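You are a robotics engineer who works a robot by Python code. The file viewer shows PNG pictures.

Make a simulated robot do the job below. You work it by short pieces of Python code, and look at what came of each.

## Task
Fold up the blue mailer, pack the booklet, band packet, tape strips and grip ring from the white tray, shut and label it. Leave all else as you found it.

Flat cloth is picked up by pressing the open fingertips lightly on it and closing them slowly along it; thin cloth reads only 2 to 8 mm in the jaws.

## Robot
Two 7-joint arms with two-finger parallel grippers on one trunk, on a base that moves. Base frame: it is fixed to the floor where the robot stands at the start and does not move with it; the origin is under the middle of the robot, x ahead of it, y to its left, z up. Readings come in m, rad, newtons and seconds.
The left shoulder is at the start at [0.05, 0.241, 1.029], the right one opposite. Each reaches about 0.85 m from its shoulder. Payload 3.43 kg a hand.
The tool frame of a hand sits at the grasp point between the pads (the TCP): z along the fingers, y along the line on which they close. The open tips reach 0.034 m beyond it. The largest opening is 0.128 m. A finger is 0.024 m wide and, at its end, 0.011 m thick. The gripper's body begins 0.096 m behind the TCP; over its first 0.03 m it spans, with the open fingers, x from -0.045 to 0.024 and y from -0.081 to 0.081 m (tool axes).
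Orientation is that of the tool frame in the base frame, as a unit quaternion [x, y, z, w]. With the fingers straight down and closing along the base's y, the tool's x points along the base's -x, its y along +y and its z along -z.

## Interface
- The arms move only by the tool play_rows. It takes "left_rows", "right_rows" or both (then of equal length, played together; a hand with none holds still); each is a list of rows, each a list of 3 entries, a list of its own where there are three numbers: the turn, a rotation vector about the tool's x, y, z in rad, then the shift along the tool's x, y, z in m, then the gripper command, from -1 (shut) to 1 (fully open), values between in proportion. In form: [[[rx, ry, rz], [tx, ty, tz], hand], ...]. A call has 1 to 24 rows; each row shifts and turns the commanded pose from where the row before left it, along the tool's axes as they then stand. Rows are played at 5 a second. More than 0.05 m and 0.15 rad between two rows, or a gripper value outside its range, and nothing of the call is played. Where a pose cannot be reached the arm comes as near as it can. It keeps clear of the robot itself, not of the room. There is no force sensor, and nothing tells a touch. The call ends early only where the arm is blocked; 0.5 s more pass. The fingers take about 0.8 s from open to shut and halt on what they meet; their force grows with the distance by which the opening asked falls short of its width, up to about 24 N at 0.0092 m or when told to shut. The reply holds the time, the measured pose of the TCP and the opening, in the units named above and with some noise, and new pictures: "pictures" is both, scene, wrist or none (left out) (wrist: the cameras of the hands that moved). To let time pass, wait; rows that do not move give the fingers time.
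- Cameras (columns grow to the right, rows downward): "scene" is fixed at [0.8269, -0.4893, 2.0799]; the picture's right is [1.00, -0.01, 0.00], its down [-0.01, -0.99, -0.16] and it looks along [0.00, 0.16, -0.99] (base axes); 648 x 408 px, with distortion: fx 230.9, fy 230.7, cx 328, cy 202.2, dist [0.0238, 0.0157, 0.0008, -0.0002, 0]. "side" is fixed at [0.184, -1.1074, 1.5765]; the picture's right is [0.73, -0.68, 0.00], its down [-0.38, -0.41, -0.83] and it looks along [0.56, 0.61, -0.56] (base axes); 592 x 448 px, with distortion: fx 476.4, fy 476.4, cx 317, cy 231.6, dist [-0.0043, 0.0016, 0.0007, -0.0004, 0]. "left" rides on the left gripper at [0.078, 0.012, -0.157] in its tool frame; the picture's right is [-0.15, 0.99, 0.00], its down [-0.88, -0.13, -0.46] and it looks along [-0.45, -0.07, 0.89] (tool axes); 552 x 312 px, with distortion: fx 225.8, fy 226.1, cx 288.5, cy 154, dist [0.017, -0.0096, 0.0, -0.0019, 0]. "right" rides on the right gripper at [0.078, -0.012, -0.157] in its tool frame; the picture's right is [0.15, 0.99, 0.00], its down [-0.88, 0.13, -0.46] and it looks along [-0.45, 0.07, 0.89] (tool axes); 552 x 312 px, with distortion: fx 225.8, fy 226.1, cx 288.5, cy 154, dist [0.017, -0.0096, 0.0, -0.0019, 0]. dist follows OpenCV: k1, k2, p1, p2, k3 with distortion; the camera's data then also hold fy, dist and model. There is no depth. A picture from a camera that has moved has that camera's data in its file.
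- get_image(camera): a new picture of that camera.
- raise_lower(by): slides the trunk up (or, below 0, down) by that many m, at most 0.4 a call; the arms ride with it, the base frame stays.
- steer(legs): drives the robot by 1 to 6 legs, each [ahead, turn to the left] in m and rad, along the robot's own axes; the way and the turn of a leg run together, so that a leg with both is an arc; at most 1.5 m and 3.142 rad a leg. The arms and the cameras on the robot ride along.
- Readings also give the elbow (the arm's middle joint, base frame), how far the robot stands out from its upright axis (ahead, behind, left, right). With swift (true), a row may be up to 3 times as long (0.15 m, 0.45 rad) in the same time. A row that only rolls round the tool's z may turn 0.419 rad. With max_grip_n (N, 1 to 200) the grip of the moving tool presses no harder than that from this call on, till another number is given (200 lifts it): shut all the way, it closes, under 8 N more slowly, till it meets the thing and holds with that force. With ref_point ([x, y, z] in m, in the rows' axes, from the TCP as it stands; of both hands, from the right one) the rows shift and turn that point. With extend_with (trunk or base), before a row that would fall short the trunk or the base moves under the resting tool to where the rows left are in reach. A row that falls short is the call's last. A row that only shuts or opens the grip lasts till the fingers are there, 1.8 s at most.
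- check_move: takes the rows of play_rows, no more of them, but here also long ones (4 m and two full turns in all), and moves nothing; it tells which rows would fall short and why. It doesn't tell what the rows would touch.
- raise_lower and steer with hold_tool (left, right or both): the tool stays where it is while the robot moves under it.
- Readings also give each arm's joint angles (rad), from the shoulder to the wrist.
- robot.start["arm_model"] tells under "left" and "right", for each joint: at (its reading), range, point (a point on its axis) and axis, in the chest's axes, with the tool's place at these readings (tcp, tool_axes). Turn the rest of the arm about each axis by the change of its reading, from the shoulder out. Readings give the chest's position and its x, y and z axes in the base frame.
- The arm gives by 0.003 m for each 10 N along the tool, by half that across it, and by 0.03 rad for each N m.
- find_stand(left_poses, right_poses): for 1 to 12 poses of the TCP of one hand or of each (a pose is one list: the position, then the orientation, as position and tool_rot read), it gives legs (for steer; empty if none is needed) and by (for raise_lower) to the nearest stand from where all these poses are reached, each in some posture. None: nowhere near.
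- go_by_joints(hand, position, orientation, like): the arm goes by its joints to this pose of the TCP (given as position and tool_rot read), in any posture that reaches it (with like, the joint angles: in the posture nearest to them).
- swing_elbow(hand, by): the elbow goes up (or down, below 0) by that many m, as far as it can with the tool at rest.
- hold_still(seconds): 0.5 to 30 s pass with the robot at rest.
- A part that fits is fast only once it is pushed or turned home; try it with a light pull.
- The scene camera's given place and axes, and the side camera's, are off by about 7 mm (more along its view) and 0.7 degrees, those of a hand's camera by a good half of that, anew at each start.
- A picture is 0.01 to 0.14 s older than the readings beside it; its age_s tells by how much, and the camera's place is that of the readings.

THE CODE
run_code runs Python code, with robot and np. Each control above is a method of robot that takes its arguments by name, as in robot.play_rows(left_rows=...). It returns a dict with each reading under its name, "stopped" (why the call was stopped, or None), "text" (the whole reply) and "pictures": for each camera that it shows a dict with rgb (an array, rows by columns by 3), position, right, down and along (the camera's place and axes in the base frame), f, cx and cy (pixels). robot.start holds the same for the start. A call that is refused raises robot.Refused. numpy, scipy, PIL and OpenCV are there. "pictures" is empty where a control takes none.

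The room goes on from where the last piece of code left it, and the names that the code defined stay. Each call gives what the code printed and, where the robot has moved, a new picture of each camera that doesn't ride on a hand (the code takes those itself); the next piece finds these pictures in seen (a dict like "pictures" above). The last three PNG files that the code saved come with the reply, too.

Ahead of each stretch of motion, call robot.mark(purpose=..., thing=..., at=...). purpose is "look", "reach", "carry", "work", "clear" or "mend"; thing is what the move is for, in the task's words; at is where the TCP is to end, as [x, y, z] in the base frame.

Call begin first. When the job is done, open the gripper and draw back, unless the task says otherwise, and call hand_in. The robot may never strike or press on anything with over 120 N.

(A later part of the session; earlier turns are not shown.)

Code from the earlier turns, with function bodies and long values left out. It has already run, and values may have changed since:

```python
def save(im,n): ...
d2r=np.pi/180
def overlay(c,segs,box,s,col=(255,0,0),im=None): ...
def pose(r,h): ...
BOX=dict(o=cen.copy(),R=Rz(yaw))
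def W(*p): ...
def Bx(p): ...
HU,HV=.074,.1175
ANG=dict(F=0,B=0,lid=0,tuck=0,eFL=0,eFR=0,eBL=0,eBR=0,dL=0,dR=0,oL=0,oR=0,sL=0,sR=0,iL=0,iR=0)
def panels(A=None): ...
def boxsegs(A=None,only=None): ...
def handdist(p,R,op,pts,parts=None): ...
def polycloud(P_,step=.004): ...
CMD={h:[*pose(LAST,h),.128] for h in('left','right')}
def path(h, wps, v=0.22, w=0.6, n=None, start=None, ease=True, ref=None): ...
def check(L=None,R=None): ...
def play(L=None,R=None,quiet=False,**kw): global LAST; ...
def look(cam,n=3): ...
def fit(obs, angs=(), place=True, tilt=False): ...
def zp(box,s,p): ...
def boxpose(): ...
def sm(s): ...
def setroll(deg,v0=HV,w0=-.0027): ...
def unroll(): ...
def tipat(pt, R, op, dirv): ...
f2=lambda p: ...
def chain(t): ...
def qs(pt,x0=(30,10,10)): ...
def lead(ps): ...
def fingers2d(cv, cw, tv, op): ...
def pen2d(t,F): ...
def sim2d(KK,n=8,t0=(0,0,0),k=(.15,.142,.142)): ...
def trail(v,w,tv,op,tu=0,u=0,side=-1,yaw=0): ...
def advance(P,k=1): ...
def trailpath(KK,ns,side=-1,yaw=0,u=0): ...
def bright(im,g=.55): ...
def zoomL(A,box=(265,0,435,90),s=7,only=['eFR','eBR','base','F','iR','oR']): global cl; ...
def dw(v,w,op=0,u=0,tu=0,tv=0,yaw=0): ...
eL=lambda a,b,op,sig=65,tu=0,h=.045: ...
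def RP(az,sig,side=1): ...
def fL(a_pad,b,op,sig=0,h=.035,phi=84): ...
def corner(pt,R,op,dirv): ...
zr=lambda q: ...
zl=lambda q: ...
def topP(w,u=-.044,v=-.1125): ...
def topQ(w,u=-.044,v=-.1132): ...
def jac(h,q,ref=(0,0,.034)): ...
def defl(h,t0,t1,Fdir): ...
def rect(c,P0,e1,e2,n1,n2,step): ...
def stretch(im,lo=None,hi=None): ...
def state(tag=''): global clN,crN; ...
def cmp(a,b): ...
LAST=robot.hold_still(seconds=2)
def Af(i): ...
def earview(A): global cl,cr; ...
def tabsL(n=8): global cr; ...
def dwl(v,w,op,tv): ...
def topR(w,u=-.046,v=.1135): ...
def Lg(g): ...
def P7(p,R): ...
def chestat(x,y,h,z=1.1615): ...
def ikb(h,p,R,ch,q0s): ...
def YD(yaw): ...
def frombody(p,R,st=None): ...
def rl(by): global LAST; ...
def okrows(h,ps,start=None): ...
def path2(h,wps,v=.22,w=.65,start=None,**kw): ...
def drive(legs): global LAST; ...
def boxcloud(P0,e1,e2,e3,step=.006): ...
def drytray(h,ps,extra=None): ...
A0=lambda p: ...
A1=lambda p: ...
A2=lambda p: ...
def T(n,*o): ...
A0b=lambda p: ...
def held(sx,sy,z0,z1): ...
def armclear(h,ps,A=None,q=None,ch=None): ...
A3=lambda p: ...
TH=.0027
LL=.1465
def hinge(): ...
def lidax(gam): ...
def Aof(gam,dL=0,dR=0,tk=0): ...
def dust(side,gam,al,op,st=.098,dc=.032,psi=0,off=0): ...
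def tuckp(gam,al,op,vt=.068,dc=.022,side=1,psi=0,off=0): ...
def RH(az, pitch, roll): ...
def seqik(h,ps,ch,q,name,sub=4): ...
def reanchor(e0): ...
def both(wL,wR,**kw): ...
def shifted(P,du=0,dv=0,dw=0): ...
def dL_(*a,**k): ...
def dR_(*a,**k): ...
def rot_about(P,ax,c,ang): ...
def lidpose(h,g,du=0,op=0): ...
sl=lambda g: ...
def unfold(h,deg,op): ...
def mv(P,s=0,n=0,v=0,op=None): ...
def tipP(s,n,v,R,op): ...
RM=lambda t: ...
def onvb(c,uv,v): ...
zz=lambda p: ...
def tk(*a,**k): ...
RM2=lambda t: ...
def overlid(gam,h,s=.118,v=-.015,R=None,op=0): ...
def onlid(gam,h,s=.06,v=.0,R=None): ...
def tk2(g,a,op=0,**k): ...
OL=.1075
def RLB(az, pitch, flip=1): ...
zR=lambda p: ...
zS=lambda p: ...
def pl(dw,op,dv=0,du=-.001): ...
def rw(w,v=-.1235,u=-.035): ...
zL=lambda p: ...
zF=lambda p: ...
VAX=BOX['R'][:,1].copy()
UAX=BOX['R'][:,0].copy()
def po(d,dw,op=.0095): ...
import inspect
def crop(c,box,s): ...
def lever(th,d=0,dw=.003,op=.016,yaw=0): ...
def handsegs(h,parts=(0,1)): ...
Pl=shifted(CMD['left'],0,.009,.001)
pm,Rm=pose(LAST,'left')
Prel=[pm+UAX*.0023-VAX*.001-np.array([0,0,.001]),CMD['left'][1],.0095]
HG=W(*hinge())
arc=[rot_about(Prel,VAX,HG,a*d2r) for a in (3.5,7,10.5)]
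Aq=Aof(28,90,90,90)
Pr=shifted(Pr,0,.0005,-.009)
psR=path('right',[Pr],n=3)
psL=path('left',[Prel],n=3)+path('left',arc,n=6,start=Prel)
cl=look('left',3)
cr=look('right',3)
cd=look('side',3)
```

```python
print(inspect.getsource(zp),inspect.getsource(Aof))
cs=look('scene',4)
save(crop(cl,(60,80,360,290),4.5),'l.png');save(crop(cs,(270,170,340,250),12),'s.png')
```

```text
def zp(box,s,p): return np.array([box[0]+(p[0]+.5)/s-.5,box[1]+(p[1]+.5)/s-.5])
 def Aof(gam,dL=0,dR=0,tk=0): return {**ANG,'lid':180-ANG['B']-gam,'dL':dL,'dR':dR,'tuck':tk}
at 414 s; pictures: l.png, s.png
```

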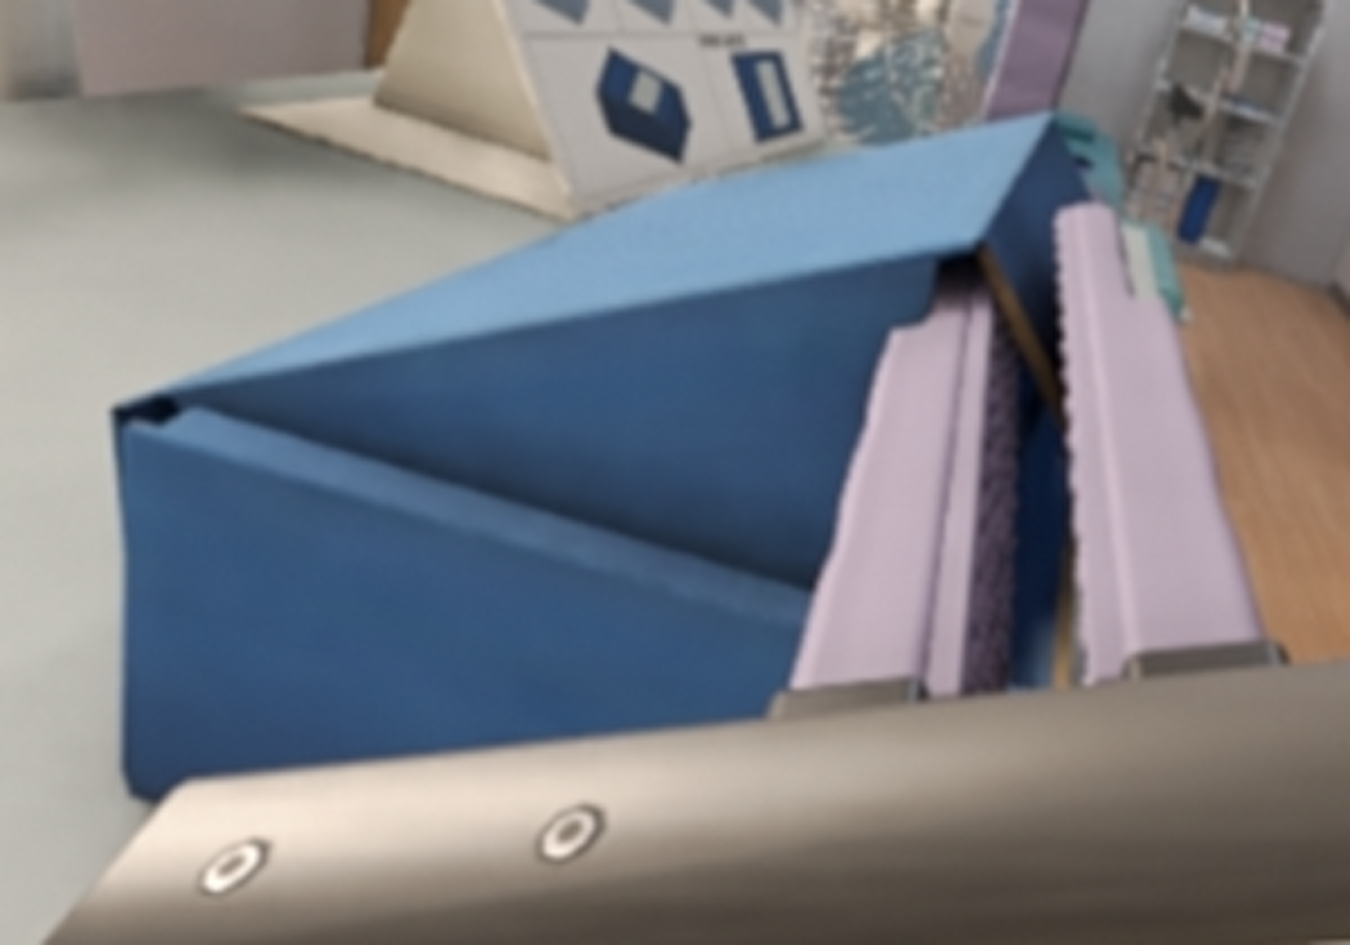

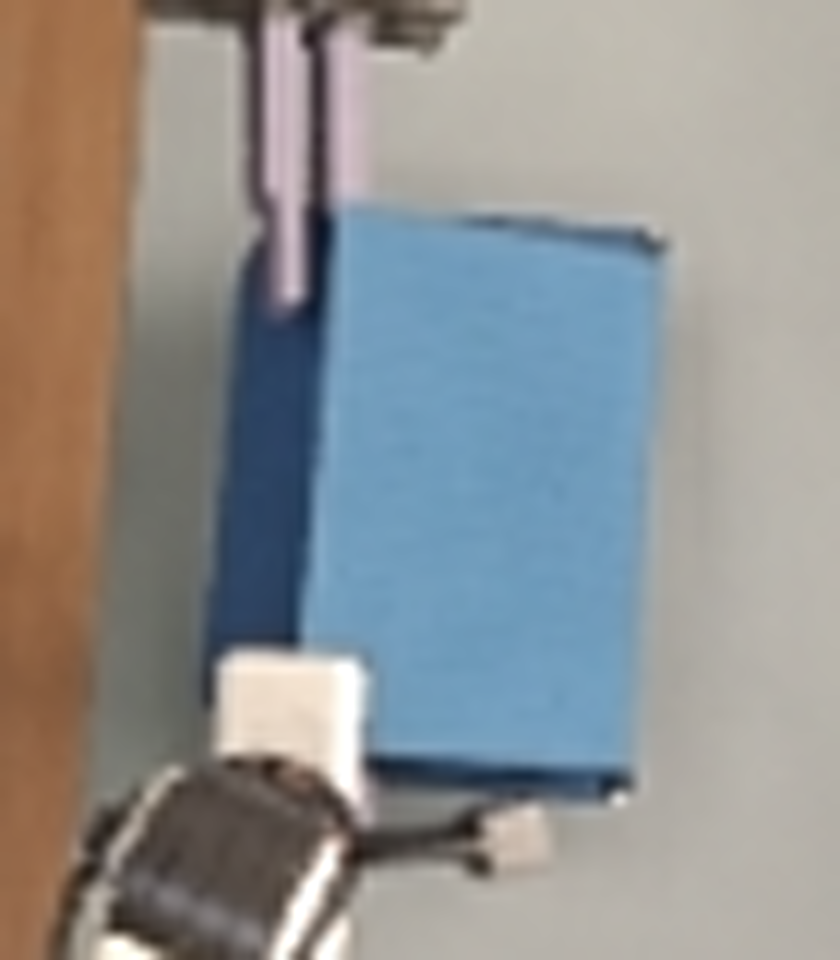

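```python
ANG['lid']=180-ANG['B']-28;ANG['tuck']=75
oL=(60,80)
obs=[(cl,'lid',(.297,OL,-TH),zp(oL,4.5,(978,246))),(cl,'lid',(.297,-OL,-TH),zp(oL,4.5,(1053,112))),(cl,'lid',(.1505,-OL,-TH),zp(oL,4.5,(665,190))),(cl,'lid',(.1505,OL,-TH),zp(oL,4.5,(140,398))),
 (cl,'oL',(.075,HV,-TH),zp(oL,4.5,(130,797))),(cl,'oL',(.075,.1945,-TH),zp(oL,4.5,(124,428))),
 (cr,'lid',(.297,-OL,-TH),zp((0,0),3.5,(908,667))),
 (cd,'oR',(-.075,-HV,-TH),zp((190,180),7,(553,882))),(cd,'oR',(.075,-HV,-TH),zp((190,180),7,(918,697))),(cd,'lid',(.297,OL,-TH),zp((190,180),7,(228,177))),
 (cs,'lid',(.297,OL,-TH),zp((270,170),12,(335,205))),(cs,'lid',(.1505,OL,-TH),zp((270,170),12,(663,250))),(cs,'lid',(.1505,-OL,-TH),zp((270,170),12,(630,772)))]
BOX0={k:v.copy() for k,v in BOX.items()}
fit(obs,angs=('B','lid'))
print('gam',180-ANG['B']-ANG['lid'])
im=overlay(cl,boxsegs(ANG),(60,80,360,290),4.5);im=overlay(cl,handsegs('left',(0,2)),(60,80,360,290),4.5,(0,255,0),im);save(im,'l.png')
save(overlay(cr,boxsegs(ANG),(0,0,400,240),3.5),'r.png');save(overlay(cd,boxsegs(ANG),(190,180,350,320),7),'d.png')
```

```text
box [ 0.7099 -0.3502  0.8623] rotvec deg [ 0.      0.     -3.2591] {'B': np.float64(81.7), 'lid': np.float64(72.0)} res [ 0.9 -0.2  0.1  0.2 -0.1 -3.  -0.6 -6.  -0.8  0.2  2.2 -0.6 -0.5 -0.1 -0.1  1.1  0.7 -0.1 -1.3 -0.2  0.1 -0.2  0.5  0.4  0.6 -0.1]
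gam 26.265897244481835
at 414 s; pictures: l.png, r.png, d.png
```

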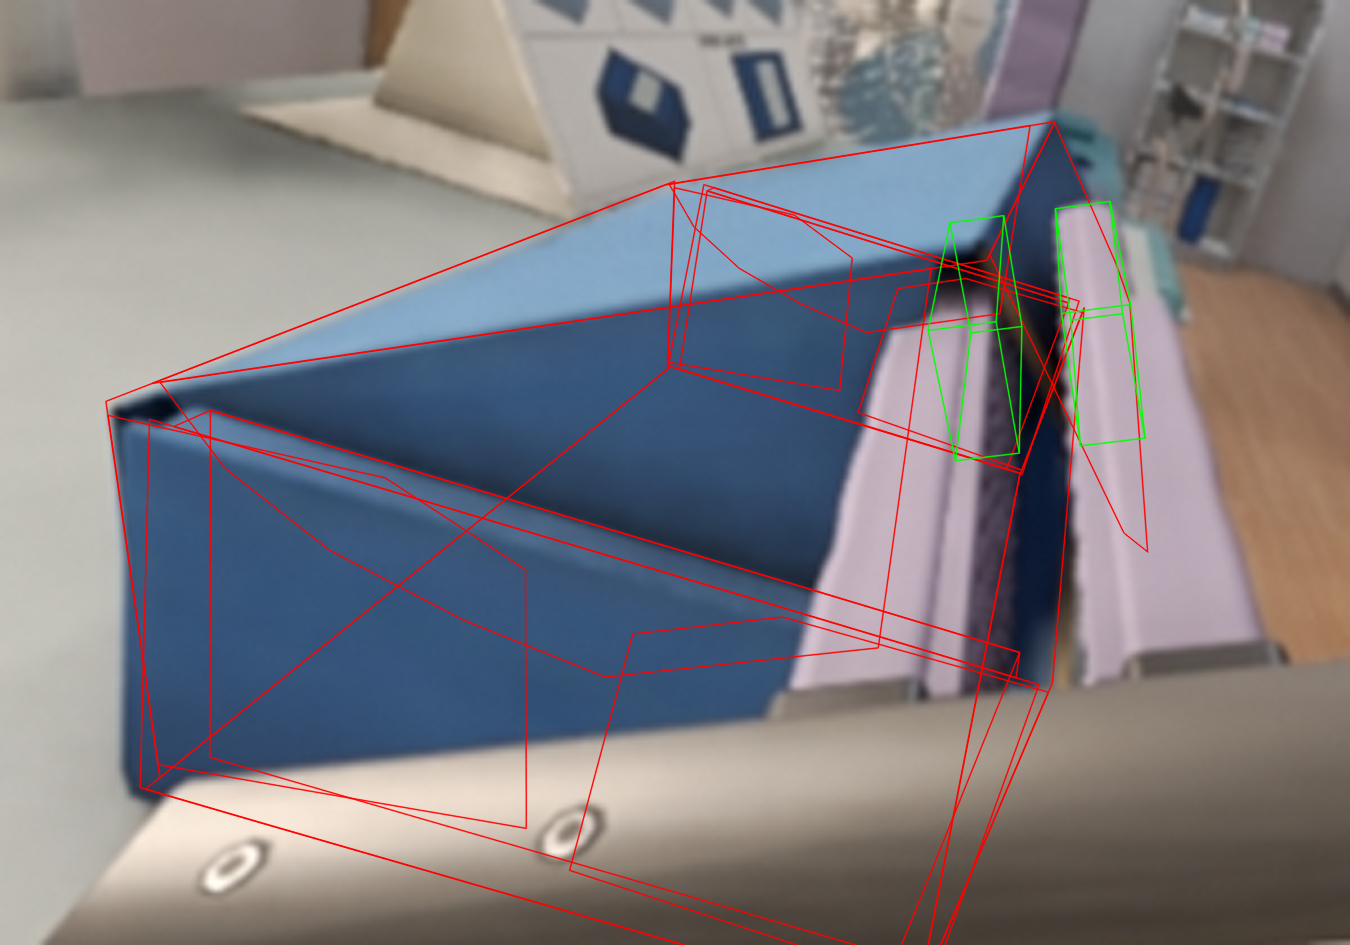

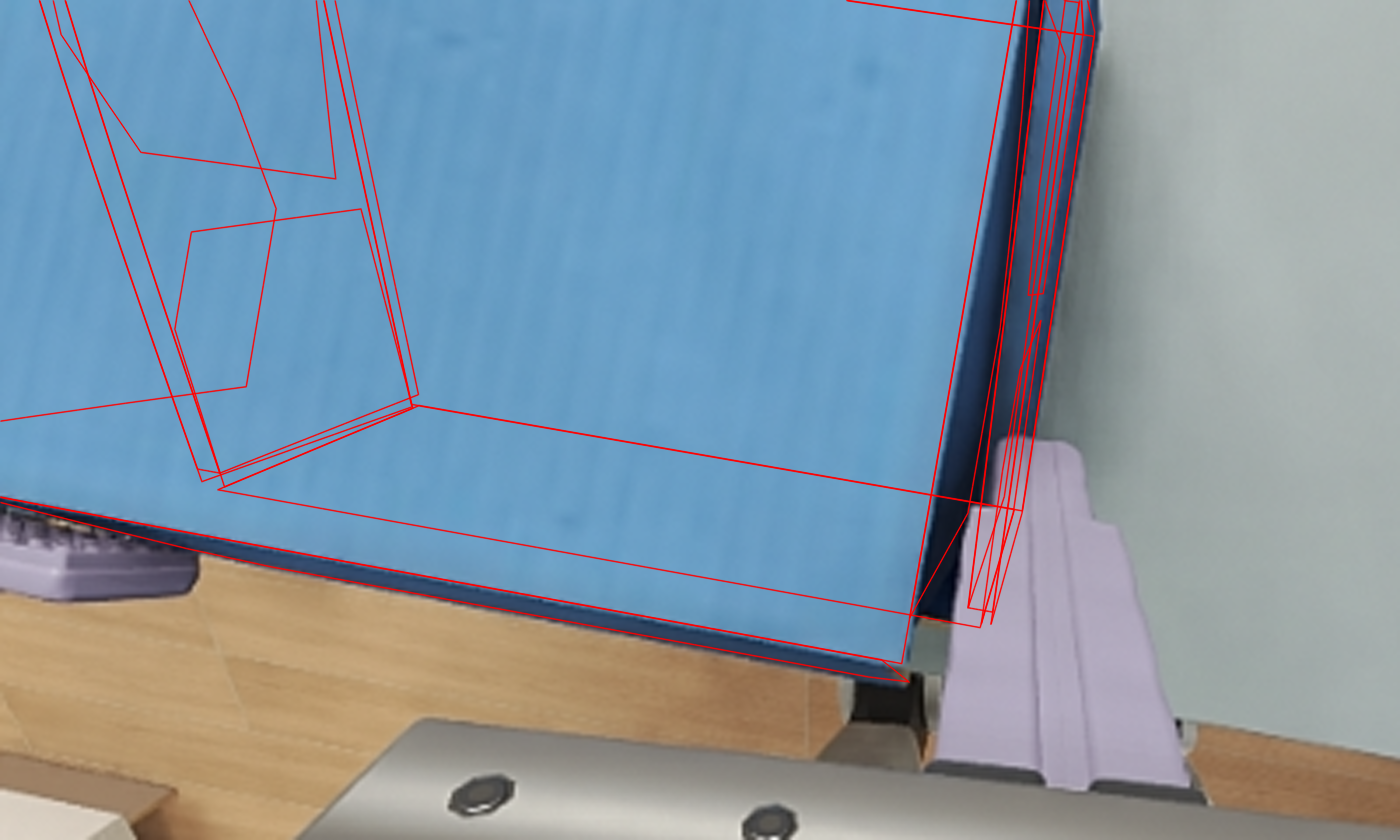

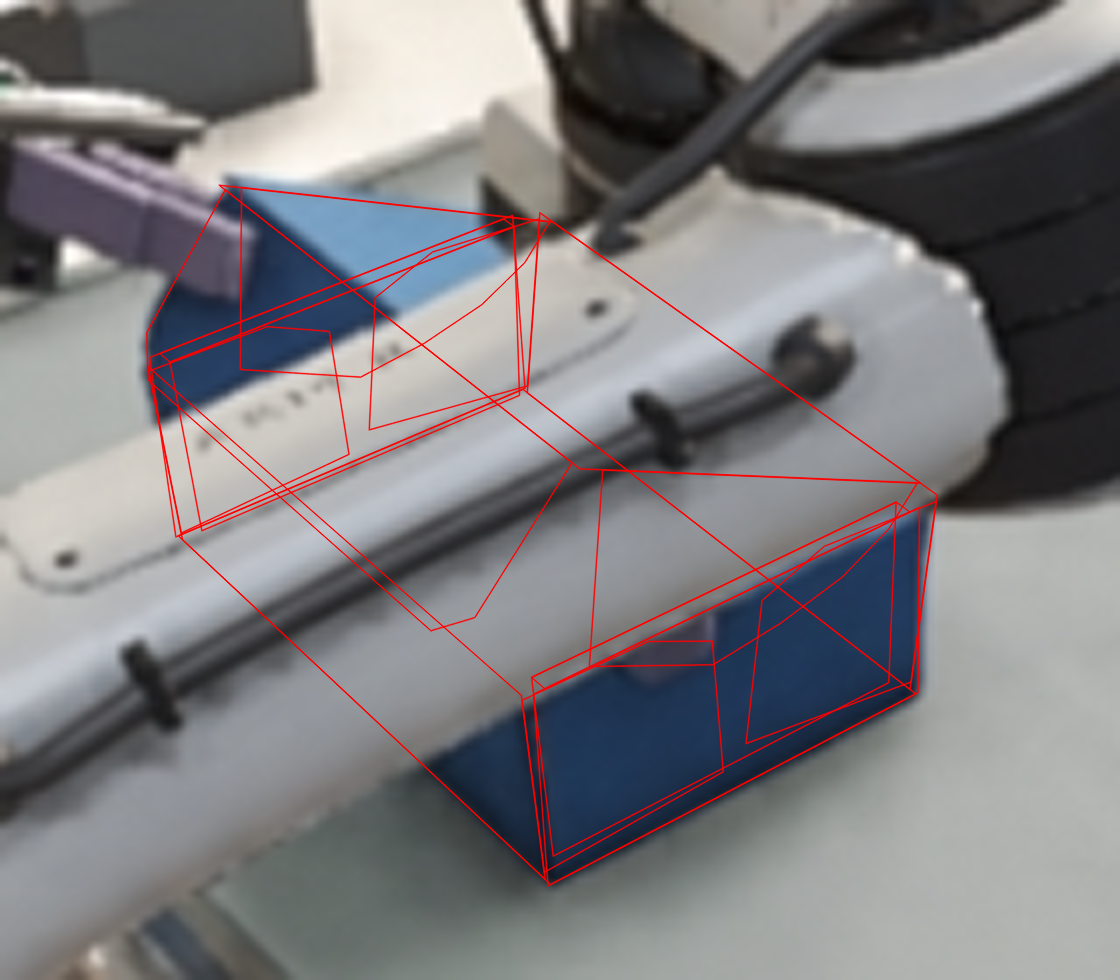

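```python
GM=180-ANG['B']-ANG['lid']
def tframe(gam,al):
    es,en=lidax(gam);a=al*d2r;ed=es*np.cos(a)+en*np.sin(a);nin=-es*np.sin(a)+en*np.cos(a);return hinge()+es*LL,ed,nin,es,en
def rel(P,gam,al,show=True):
    c0,ed,nin,es,en=tframe(gam,al);p,R,op=P;out={}
    for nm,loc in (('in top @flap',(.012,-op/2,.0)),('in bot @flap',(-.012,-op/2,.0)),('in top tip',(.012,-op/2,.034)),('in bot tip',(-.012,-op/2,.034)),('out top tip',(.012,op/2,.034)),('out bot tip',(-.012,op/2,.034)),('out bot @flap',(-.012,op/2,0)),('back top',(.012,-op/2-.0105,0)),('back bot',(-.012,-op/2-.0105,0))):
        q=Bx(p+R@np.array(loc))-c0;out[nm]=(q@ed*1e3,q@nin*1e3,q[1]*1e3,(-(q@es)-.306*(q@en))*1e3)
        if show: print('  %-14s d %.1f  n %.1f  v %.1f  flapcoord %.1f'%(nm,*out[nm]))
    return out
pm,Rm=pose(LAST,'left');print(Rm)
rel([pm,Rm,.010],GM,75)
for P in (tuckp(GM,72,.009,vt=.066,dc=.017,psi=8,off=-.002),tuckp(GM,72,.009,vt=.082,dc=.035,psi=0,off=0)):
    print(P[1]);rel(P,GM,72)
```

```text
[[ 0.4131 -0.9088  0.0584]
 [ 0.1482  0.0038 -0.9889]
 [ 0.8986  0.4171  0.1363]]
  in top @flap   d 5.8  n 1.2  v 101.7  flapcoord -2.2
  in bot @flap   d 28.4  n 8.1  v 97.6  flapcoord -8.5
  in top tip     d -0.3  n 1.1  v 68.2  flapcoord 1.1
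  in bot tip     d 22.3  n 8.0  v 64.1  flapcoord -5.3
  out top tip    d 2.6  n -8.5  v 67.7  flapcoord -9.0
  out bot tip    d 25.2  n -1.6  v 63.6  flapcoord -15.4
  out bot @flap  d 31.3  n -1.5  v 97.1  flapcoord -18.6
  back top       d 2.8  n 11.2  v 102.2  flapcoord 8.4
  back bot       d 25.4  n 18.2  v 98.1  flapcoord 2.0
[[ 0.698  -0.715   0.0407]
 [ 0.0997  0.0407 -0.9942]
 [ 0.7091  0.698   0.0997]]
  in top @flap   d 9.8  n 1.2  v 101.3  flapcoord -4.9
  in bot @flap   d 33.6  n 1.2  v 98.0  flapcoord -19.2
  in top tip     d 5.1  n 1.2  v 67.7  flapcoord -2.1
  in bot tip     d 28.9  n 1.1  v 64.3  flapcoord -16.3
  out top tip    d 5.1  n -7.8  v 67.7  flapcoord -9.8
  out bot tip    d 28.9  n -7.8  v 64.3  flapcoord -24.1
  out bot @flap  d 33.6  n -7.9  v 98.0  flapcoord -26.9
  back top       d 9.8  n 11.7  v 101.3  flapcoord 4.1
  back bot       d 33.6  n 11.6  v 98.0  flapcoord -10.2
[[ 0.6969 -0.715  -0.0569]
 [-0.0397  0.0407 -0.9984]
 [ 0.7161  0.698   0.    ]]
  in top @flap   d 23.0  n 3.1  v 116.0  flapcoord -11.1
  in bot @flap   d 47.0  n 3.1  v 116.0  flapcoord -25.5
  in top tip     d 23.0  n 3.1  v 82.0  flapcoord -11.1
  in bot tip     d 47.0  n 3.1  v 82.0  flapcoord -25.5
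  out top tip    d 23.0  n -5.8  v 82.0  flapcoord -18.8
  out bot tip    d 47.0  n -5.9  v 82.0  flapcoord -33.2
  out bot @flap  d 47.0  n -5.9  v 116.0  flapcoord -33.2
  back top       d 23.0  n 13.7  v 116.0  flapcoord -2.1
  back bot       d 47.0  n 13.6  v 116.0  flapcoord -16.5
at 414 s; pictures: none, as the robot has not moved
```

```python
LB=lambda P:shifted(P,.003,0,-.0018)   # left reading bias
w1=tuckp(GM,80,.018,vt=.069,dc=.020,psi=3,off=-.0055);w2=tuckp(GM,68,.016,vt=.080,dc=.035,psi=0,off=.001)
ps=path('left',[LB(w1),LB(w2)],n=7)
for P in ps:
    o=rel(shifted(P,-.003,0,.0018),GM,72,False);print('g%.3f'%P[2],'back flapcoord %.1f'%o['back top'][3],'in top d %.1f n %.1f'%o['in top @flap'][:2],'tip d %.1f'%o['in top tip'][0],'out bot d %.1f n %.1f'%o['out bot tip'][:2])
drytray('left',ps);print(check(L=ps))
robot.mark(purpose='mend',thing='blue mailer (take the tuck lower down)',at=list(map(float,ps[-1][0])))
play(L=ps)
cl=look('left',3);cr=look('right',3);cd=look('side',3)
save(crop(cl,(60,60,380,290),4.2),'l.png');save(crop(cr,(0,0,400,240),3.5),'r.png');save(crop(cd,(190,180,350,320),7),'d.png')
```

```text
g0.011 back flapcoord 8.6 in top d 6.0 n 2.1 tip d 1.0 out bot d 27.0 n -1.9
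g0.014 back flapcoord 8.4 in top d 6.8 n 2.6 tip d 2.9 out bot d 29.3 n -4.9
g0.016 back flapcoord 7.8 in top d 8.1 n 3.1 tip d 5.4 out bot d 31.9 n -8.5
g0.018 back flapcoord 6.4 in top d 10.2 n 3.3 tip d 8.6 out bot d 34.5 n -11.8
g0.017 back flapcoord 3.9 in top d 14.2 n 3.6 tip d 13.2 out bot d 37.9 n -12.5
g0.017 back flapcoord 1.7 in top d 18.9 n 4.8 tip d 18.4 out bot d 42.1 n -12.2
g0.016 back flapcoord -0.4 in top d 23.5 n 6.0 tip d 23.5 out bot d 46.3 n -11.6
 0 [ 0.659 -0.248  0.987] g0.011 ik 0/0.00 mg0.53(j6) disp 39 box -2 hh 140 
 1 [ 0.658 -0.247  0.987] g0.014 ik 0/0.00 mg0.52(j6) disp 37 box -1 hh 140 
 2 [ 0.656 -0.245  0.988] g0.016 ik 0/0.00 mg0.50(j6) disp 36 box -1 hh 141 
 3 [ 0.653 -0.243  0.987] g0.018 ik 0/0.00 mg0.48(j6) disp 36 box -0 hh 143 
 4 [ 0.651 -0.24   0.985] g0.017 ik 0/0.00 mg0.47(j6) disp 35 box 2 hh 147 
 5 [ 0.649 -0.236  0.982] g0.017 ik 0/0.00 mg0.45(j6) disp 34 box 5 hh 151 
 6 [ 0.647 -0.232  0.978] g0.016 ik 0/0.00 mg0.43(j6) disp 32 box 5 hh 156 
every row is in reach
t 415.8
  left uvw [-71.0847 113.0973 116.    ] err(box,mm) [-1.4 -0.9  0.3] rot [-0.005 -0.001 -0.002] open 0.0164
  right uvw [ -31.5628 -127.1444  108.1   ] err(box,mm) [1.5 1.1 9.2] rot [ 0.019 -0.007  0.002] open 0.0
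at 416 s; pictures: scene, side, l.png, r.png, d.png
```

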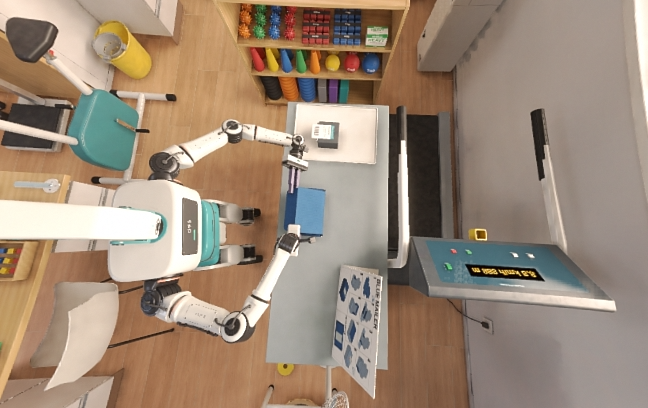

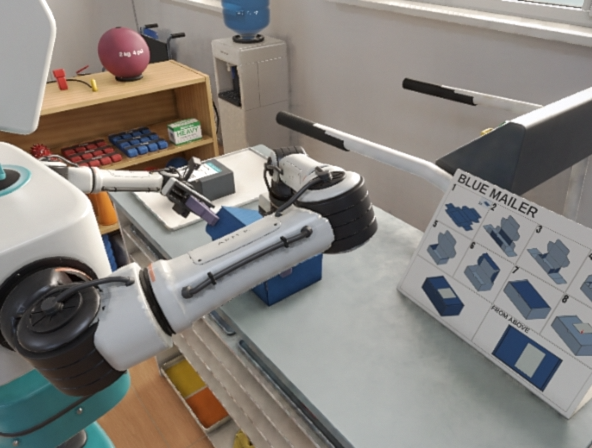

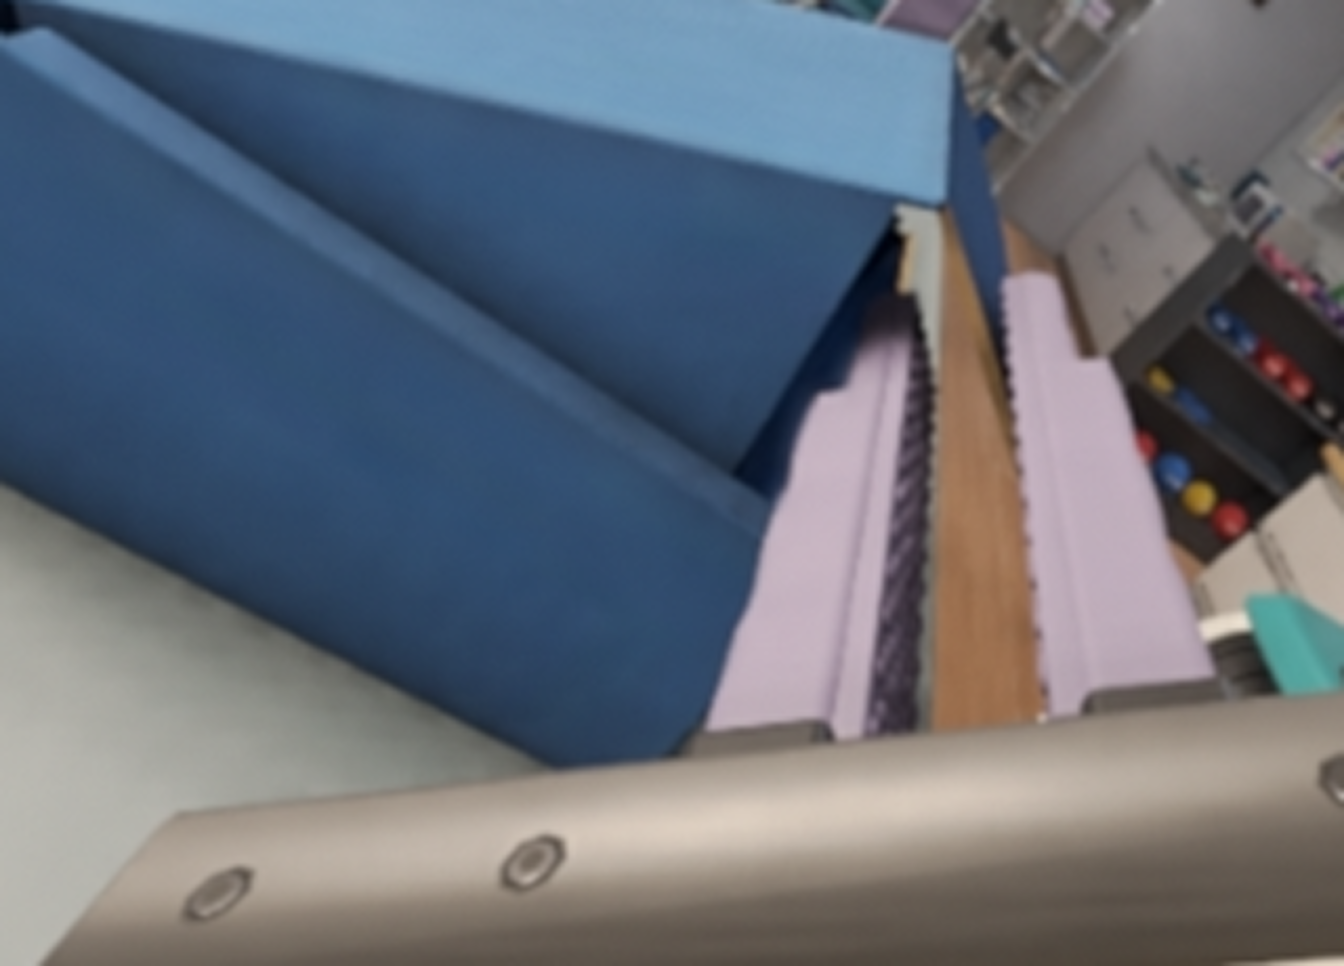

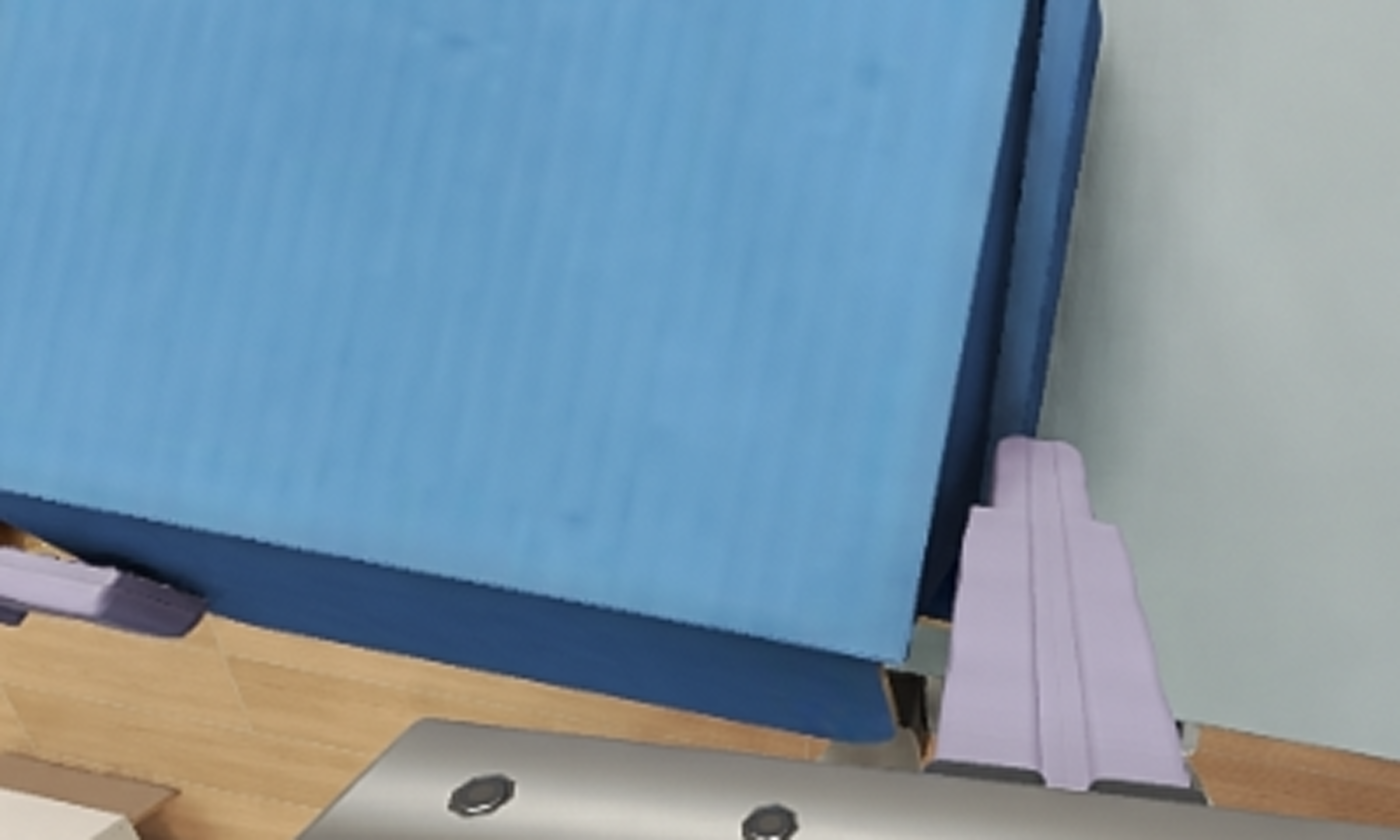

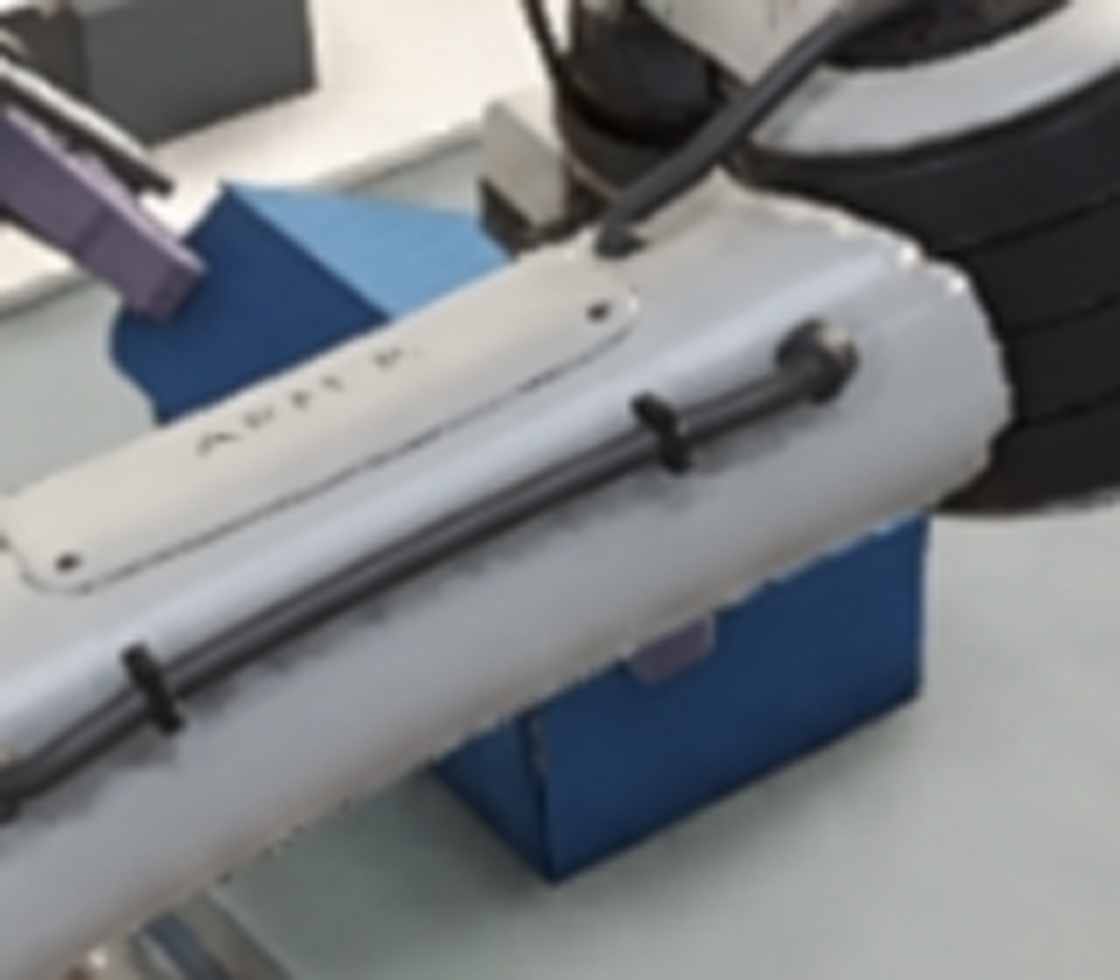

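```python
oL=(60,60)
obs=[(cl,'lid',(.297,OL,-TH),zp(oL,4.2,(945,202))),(cl,'lid',(.297,-OL,-TH),zp(oL,4.2,(953,42))),
 (cr,'lid',(.297,-OL,-TH),zp((0,0),3.5,(908,661))),(cd,'lid',(.297,OL,-TH),zp((190,180),7,(222,184)))]
fit(obs,angs=('lid',),place=False);GM=180-ANG['B']-ANG['lid'];print('gam',GM)
ANG['tuck']=61
pm,Rm=pose(LAST,'left');rel([pm,Rm,.0164],GM,68)
im=overlay(cl,boxsegs(ANG),(40,30,360,260),4.2);im=overlay(cl,handsegs('left',(0,2)),(40,30,360,260),4.2,(0,255,0),im);save(im,'l.png')
save(overlay(cr,boxsegs(ANG),(0,0,400,240),3.5),'r.png')
save(crop(cl,(250,60,320,190),9),'l2.png')
```

```text
box [ 0.7099 -0.3502  0.8623] rotvec deg [ 0.      0.     -3.2591] {'lid': np.float64(72.7)} res [ 1.6  0.3  0.3  0.5 -0.1  1.1 -0.7 -0.5]
gam 25.60606638054101
  in top @flap   d 21.3  n 9.2  v 113.1  flapcoord -6.6
  in bot @flap   d 45.3  n 8.9  v 113.0  flapcoord -22.6
  in top tip     d 21.3  n 9.0  v 79.1  flapcoord -6.7
  in bot tip     d 45.3  n 8.7  v 79.0  flapcoord -22.7
  out top tip    d 21.1  n -7.4  v 79.2  flapcoord -19.9
  out bot tip    d 45.1  n -7.7  v 79.1  flapcoord -35.9
  out bot @flap  d 45.1  n -7.5  v 113.1  flapcoord -35.8
  back top       d 21.4  n 19.7  v 113.0  flapcoord 1.9
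  back bot       d 45.4  n 19.4  v 113.0  flapcoord -14.1
at 416 s; pictures: l.png, r.png, l2.png
```

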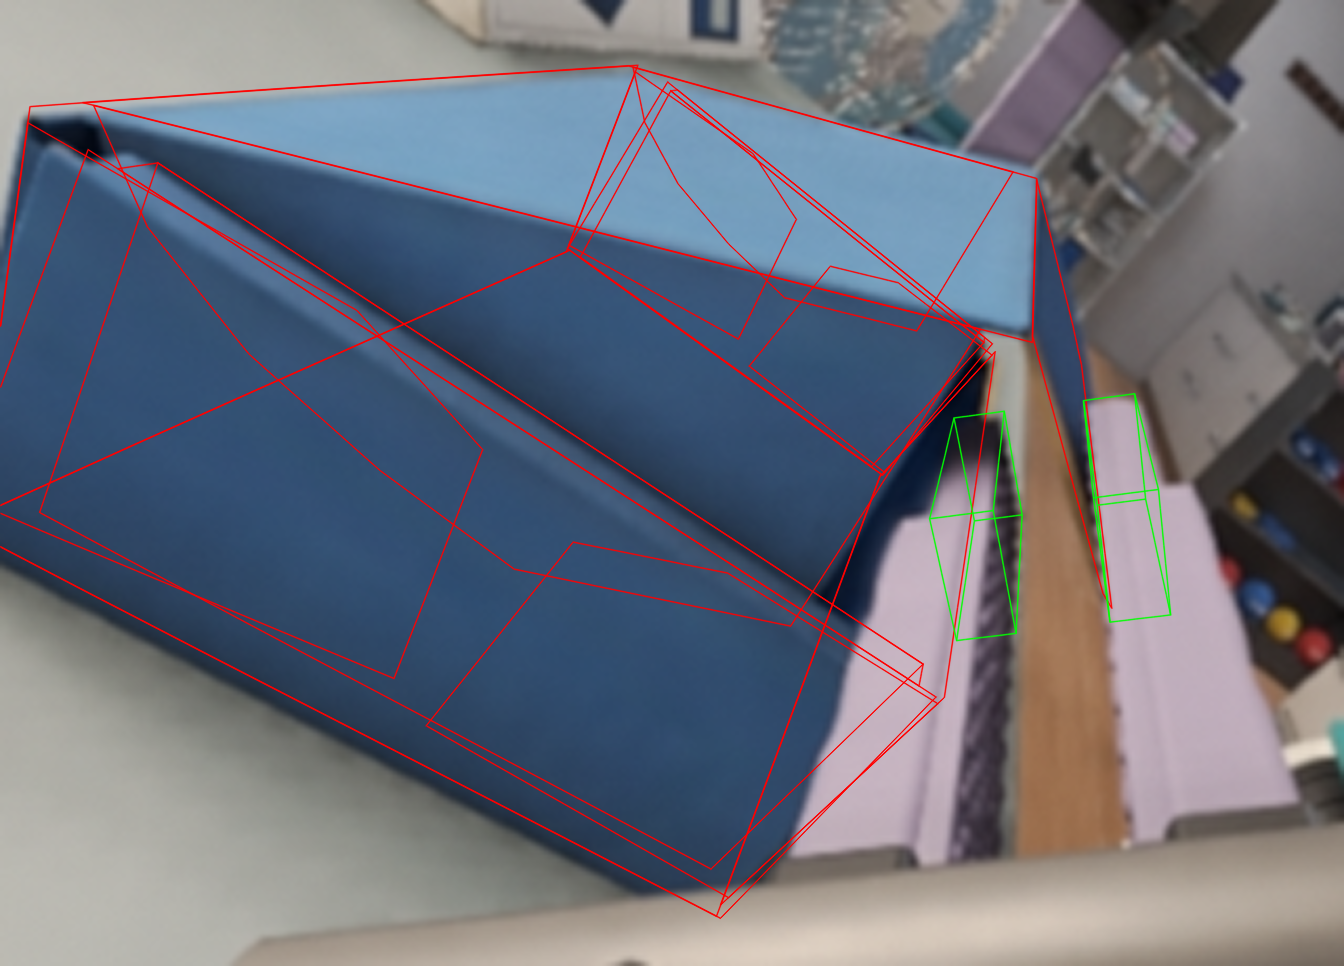

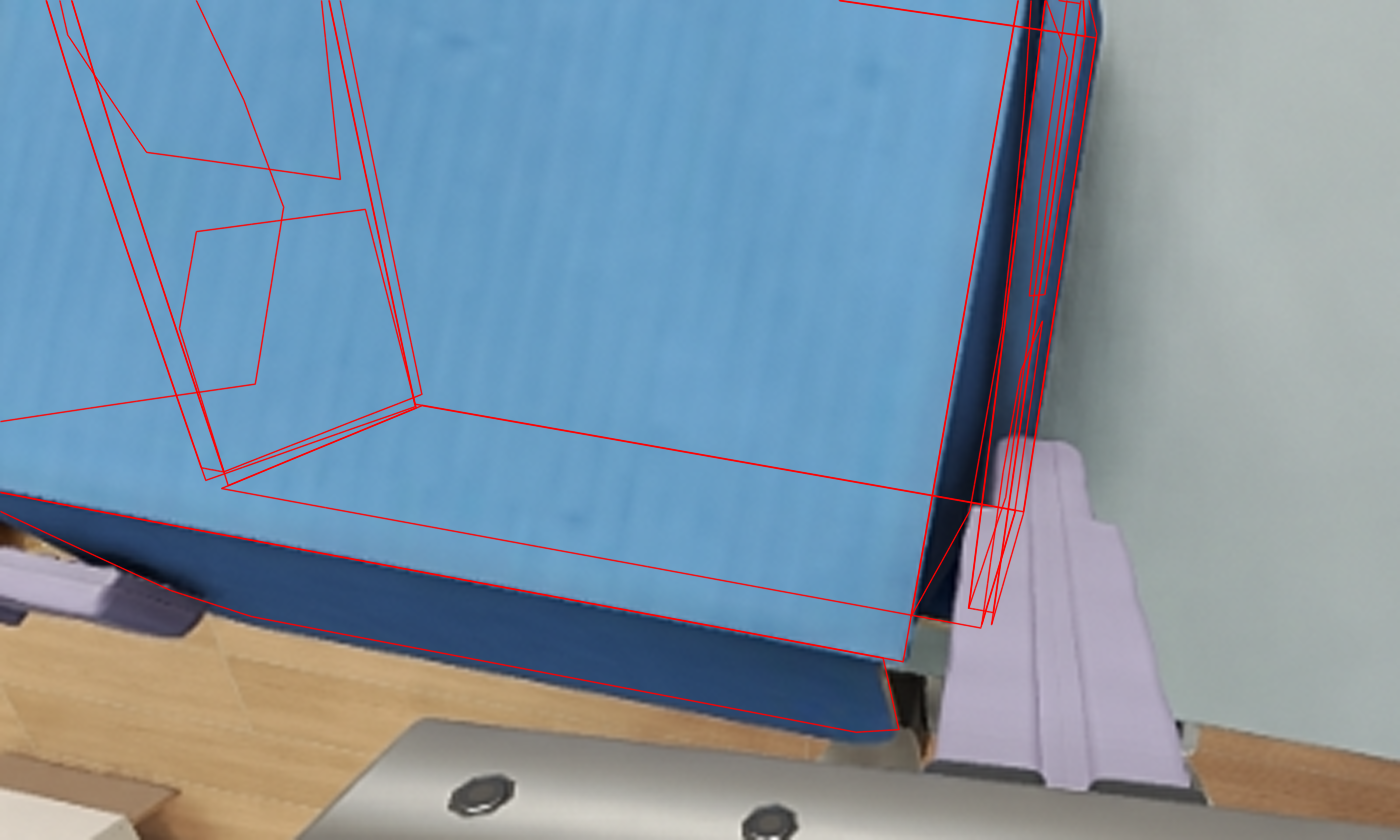

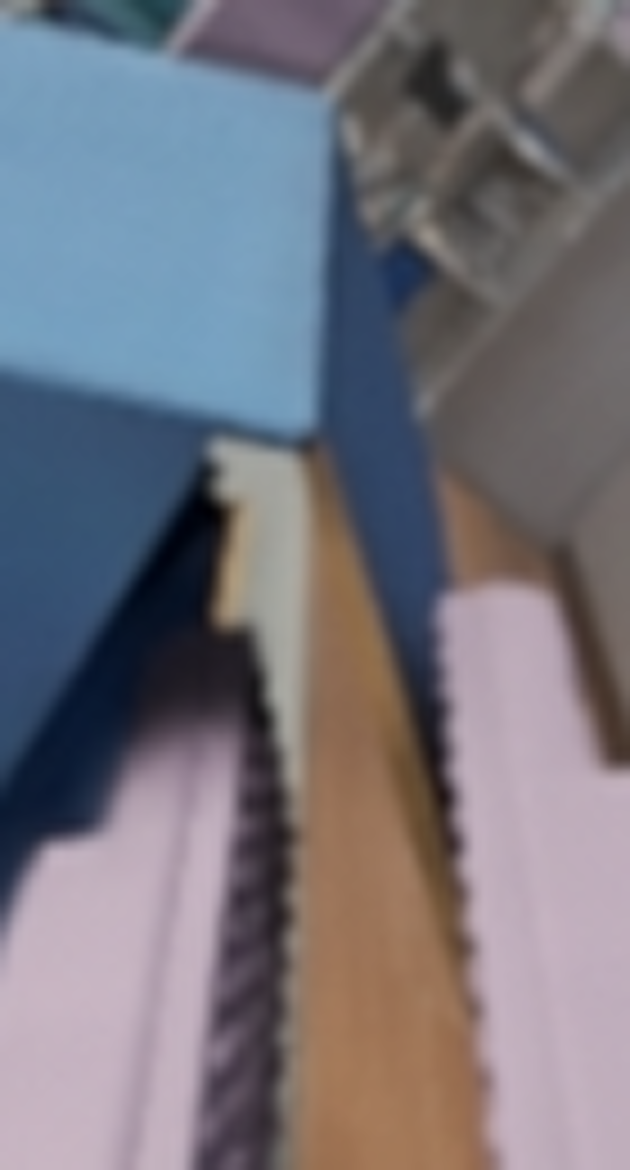

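```python
LB=lambda P:shifted(P,.0023,0,-.001)
TP=lambda g,a,op=0,**k:LB(tuckp(g,a,op,vt=.080,dc=.0355,**k))
g0=[TP(GM,68,.008),TP(GM,68,0),TP(GM,68,0),TP(GM,68,0)]
sw=path('left',[TP(26.5,78),TP(27.2,88),TP(27.2,98)],n=6,start=g0[-1])
ps=g0+sw
drytray('left',ps[3:]);print(check(L=ps))
robot.mark(purpose='work',thing='blue mailer (fold the tuck in)',at=list(map(float,ps[-1][0])))
play(L=ps)
cl=look('left',3);cr=look('right',3);cd=look('side',3);cs=look('scene',4)
save(crop(cl,(100,40,380,260),4.6),'l.png');save(crop(cr,(0,0,400,240),3.5),'r.png');save(np.hstack([crop(cd,(190,180,350,320),6),crop(cs,(270,170,340,254),10)]),'d.png')
```

```text
0 [ 0.645 -0.232  0.977] g0.000 ik 0/0.00 mg0.44(j6) disp 33 box -5 hh 159 
 1 [ 0.647 -0.232  0.976] g0.000 ik 0/0.00 mg0.43(j6) disp 32 box -5 hh 159 
 2 [ 0.649 -0.233  0.975] g0.000 ik 0/0.00 mg0.42(j6) disp 31 box -3 hh 160 
 3 [ 0.653 -0.233  0.974] g0.000 ik 0/0.00 mg0.41(j6) disp 28 box -2 hh 160 
 4 [ 0.656 -0.233  0.973] g0.000 ik 0/0.00 mg0.39(j6) disp 24 box 0 hh 161 
 5 [ 0.658 -0.233  0.972] g0.000 ik 0/0.00 mg0.38(j6) disp 21 box 2 hh 161 
 6 [ 0.661 -0.233  0.971] g0.000 ik 0/0.00 mg0.37(j6) disp 17 box 1 hh 162 
every row is in reach
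t 419.1
  left uvw [-58.6138 112.2048 108.    ] err(box,mm) [-2.7 -1.8 -0.6] rot [-0.003  0.015  0.003] open 0.0022
  right uvw [ -31.4687 -127.0389  108.    ] err(box,mm) [1.6 1.2 9.1] rot [ 0.019 -0.007  0.006] open 0.0
at 419 s; pictures: scene, side, l.png, r.png, d.png
```

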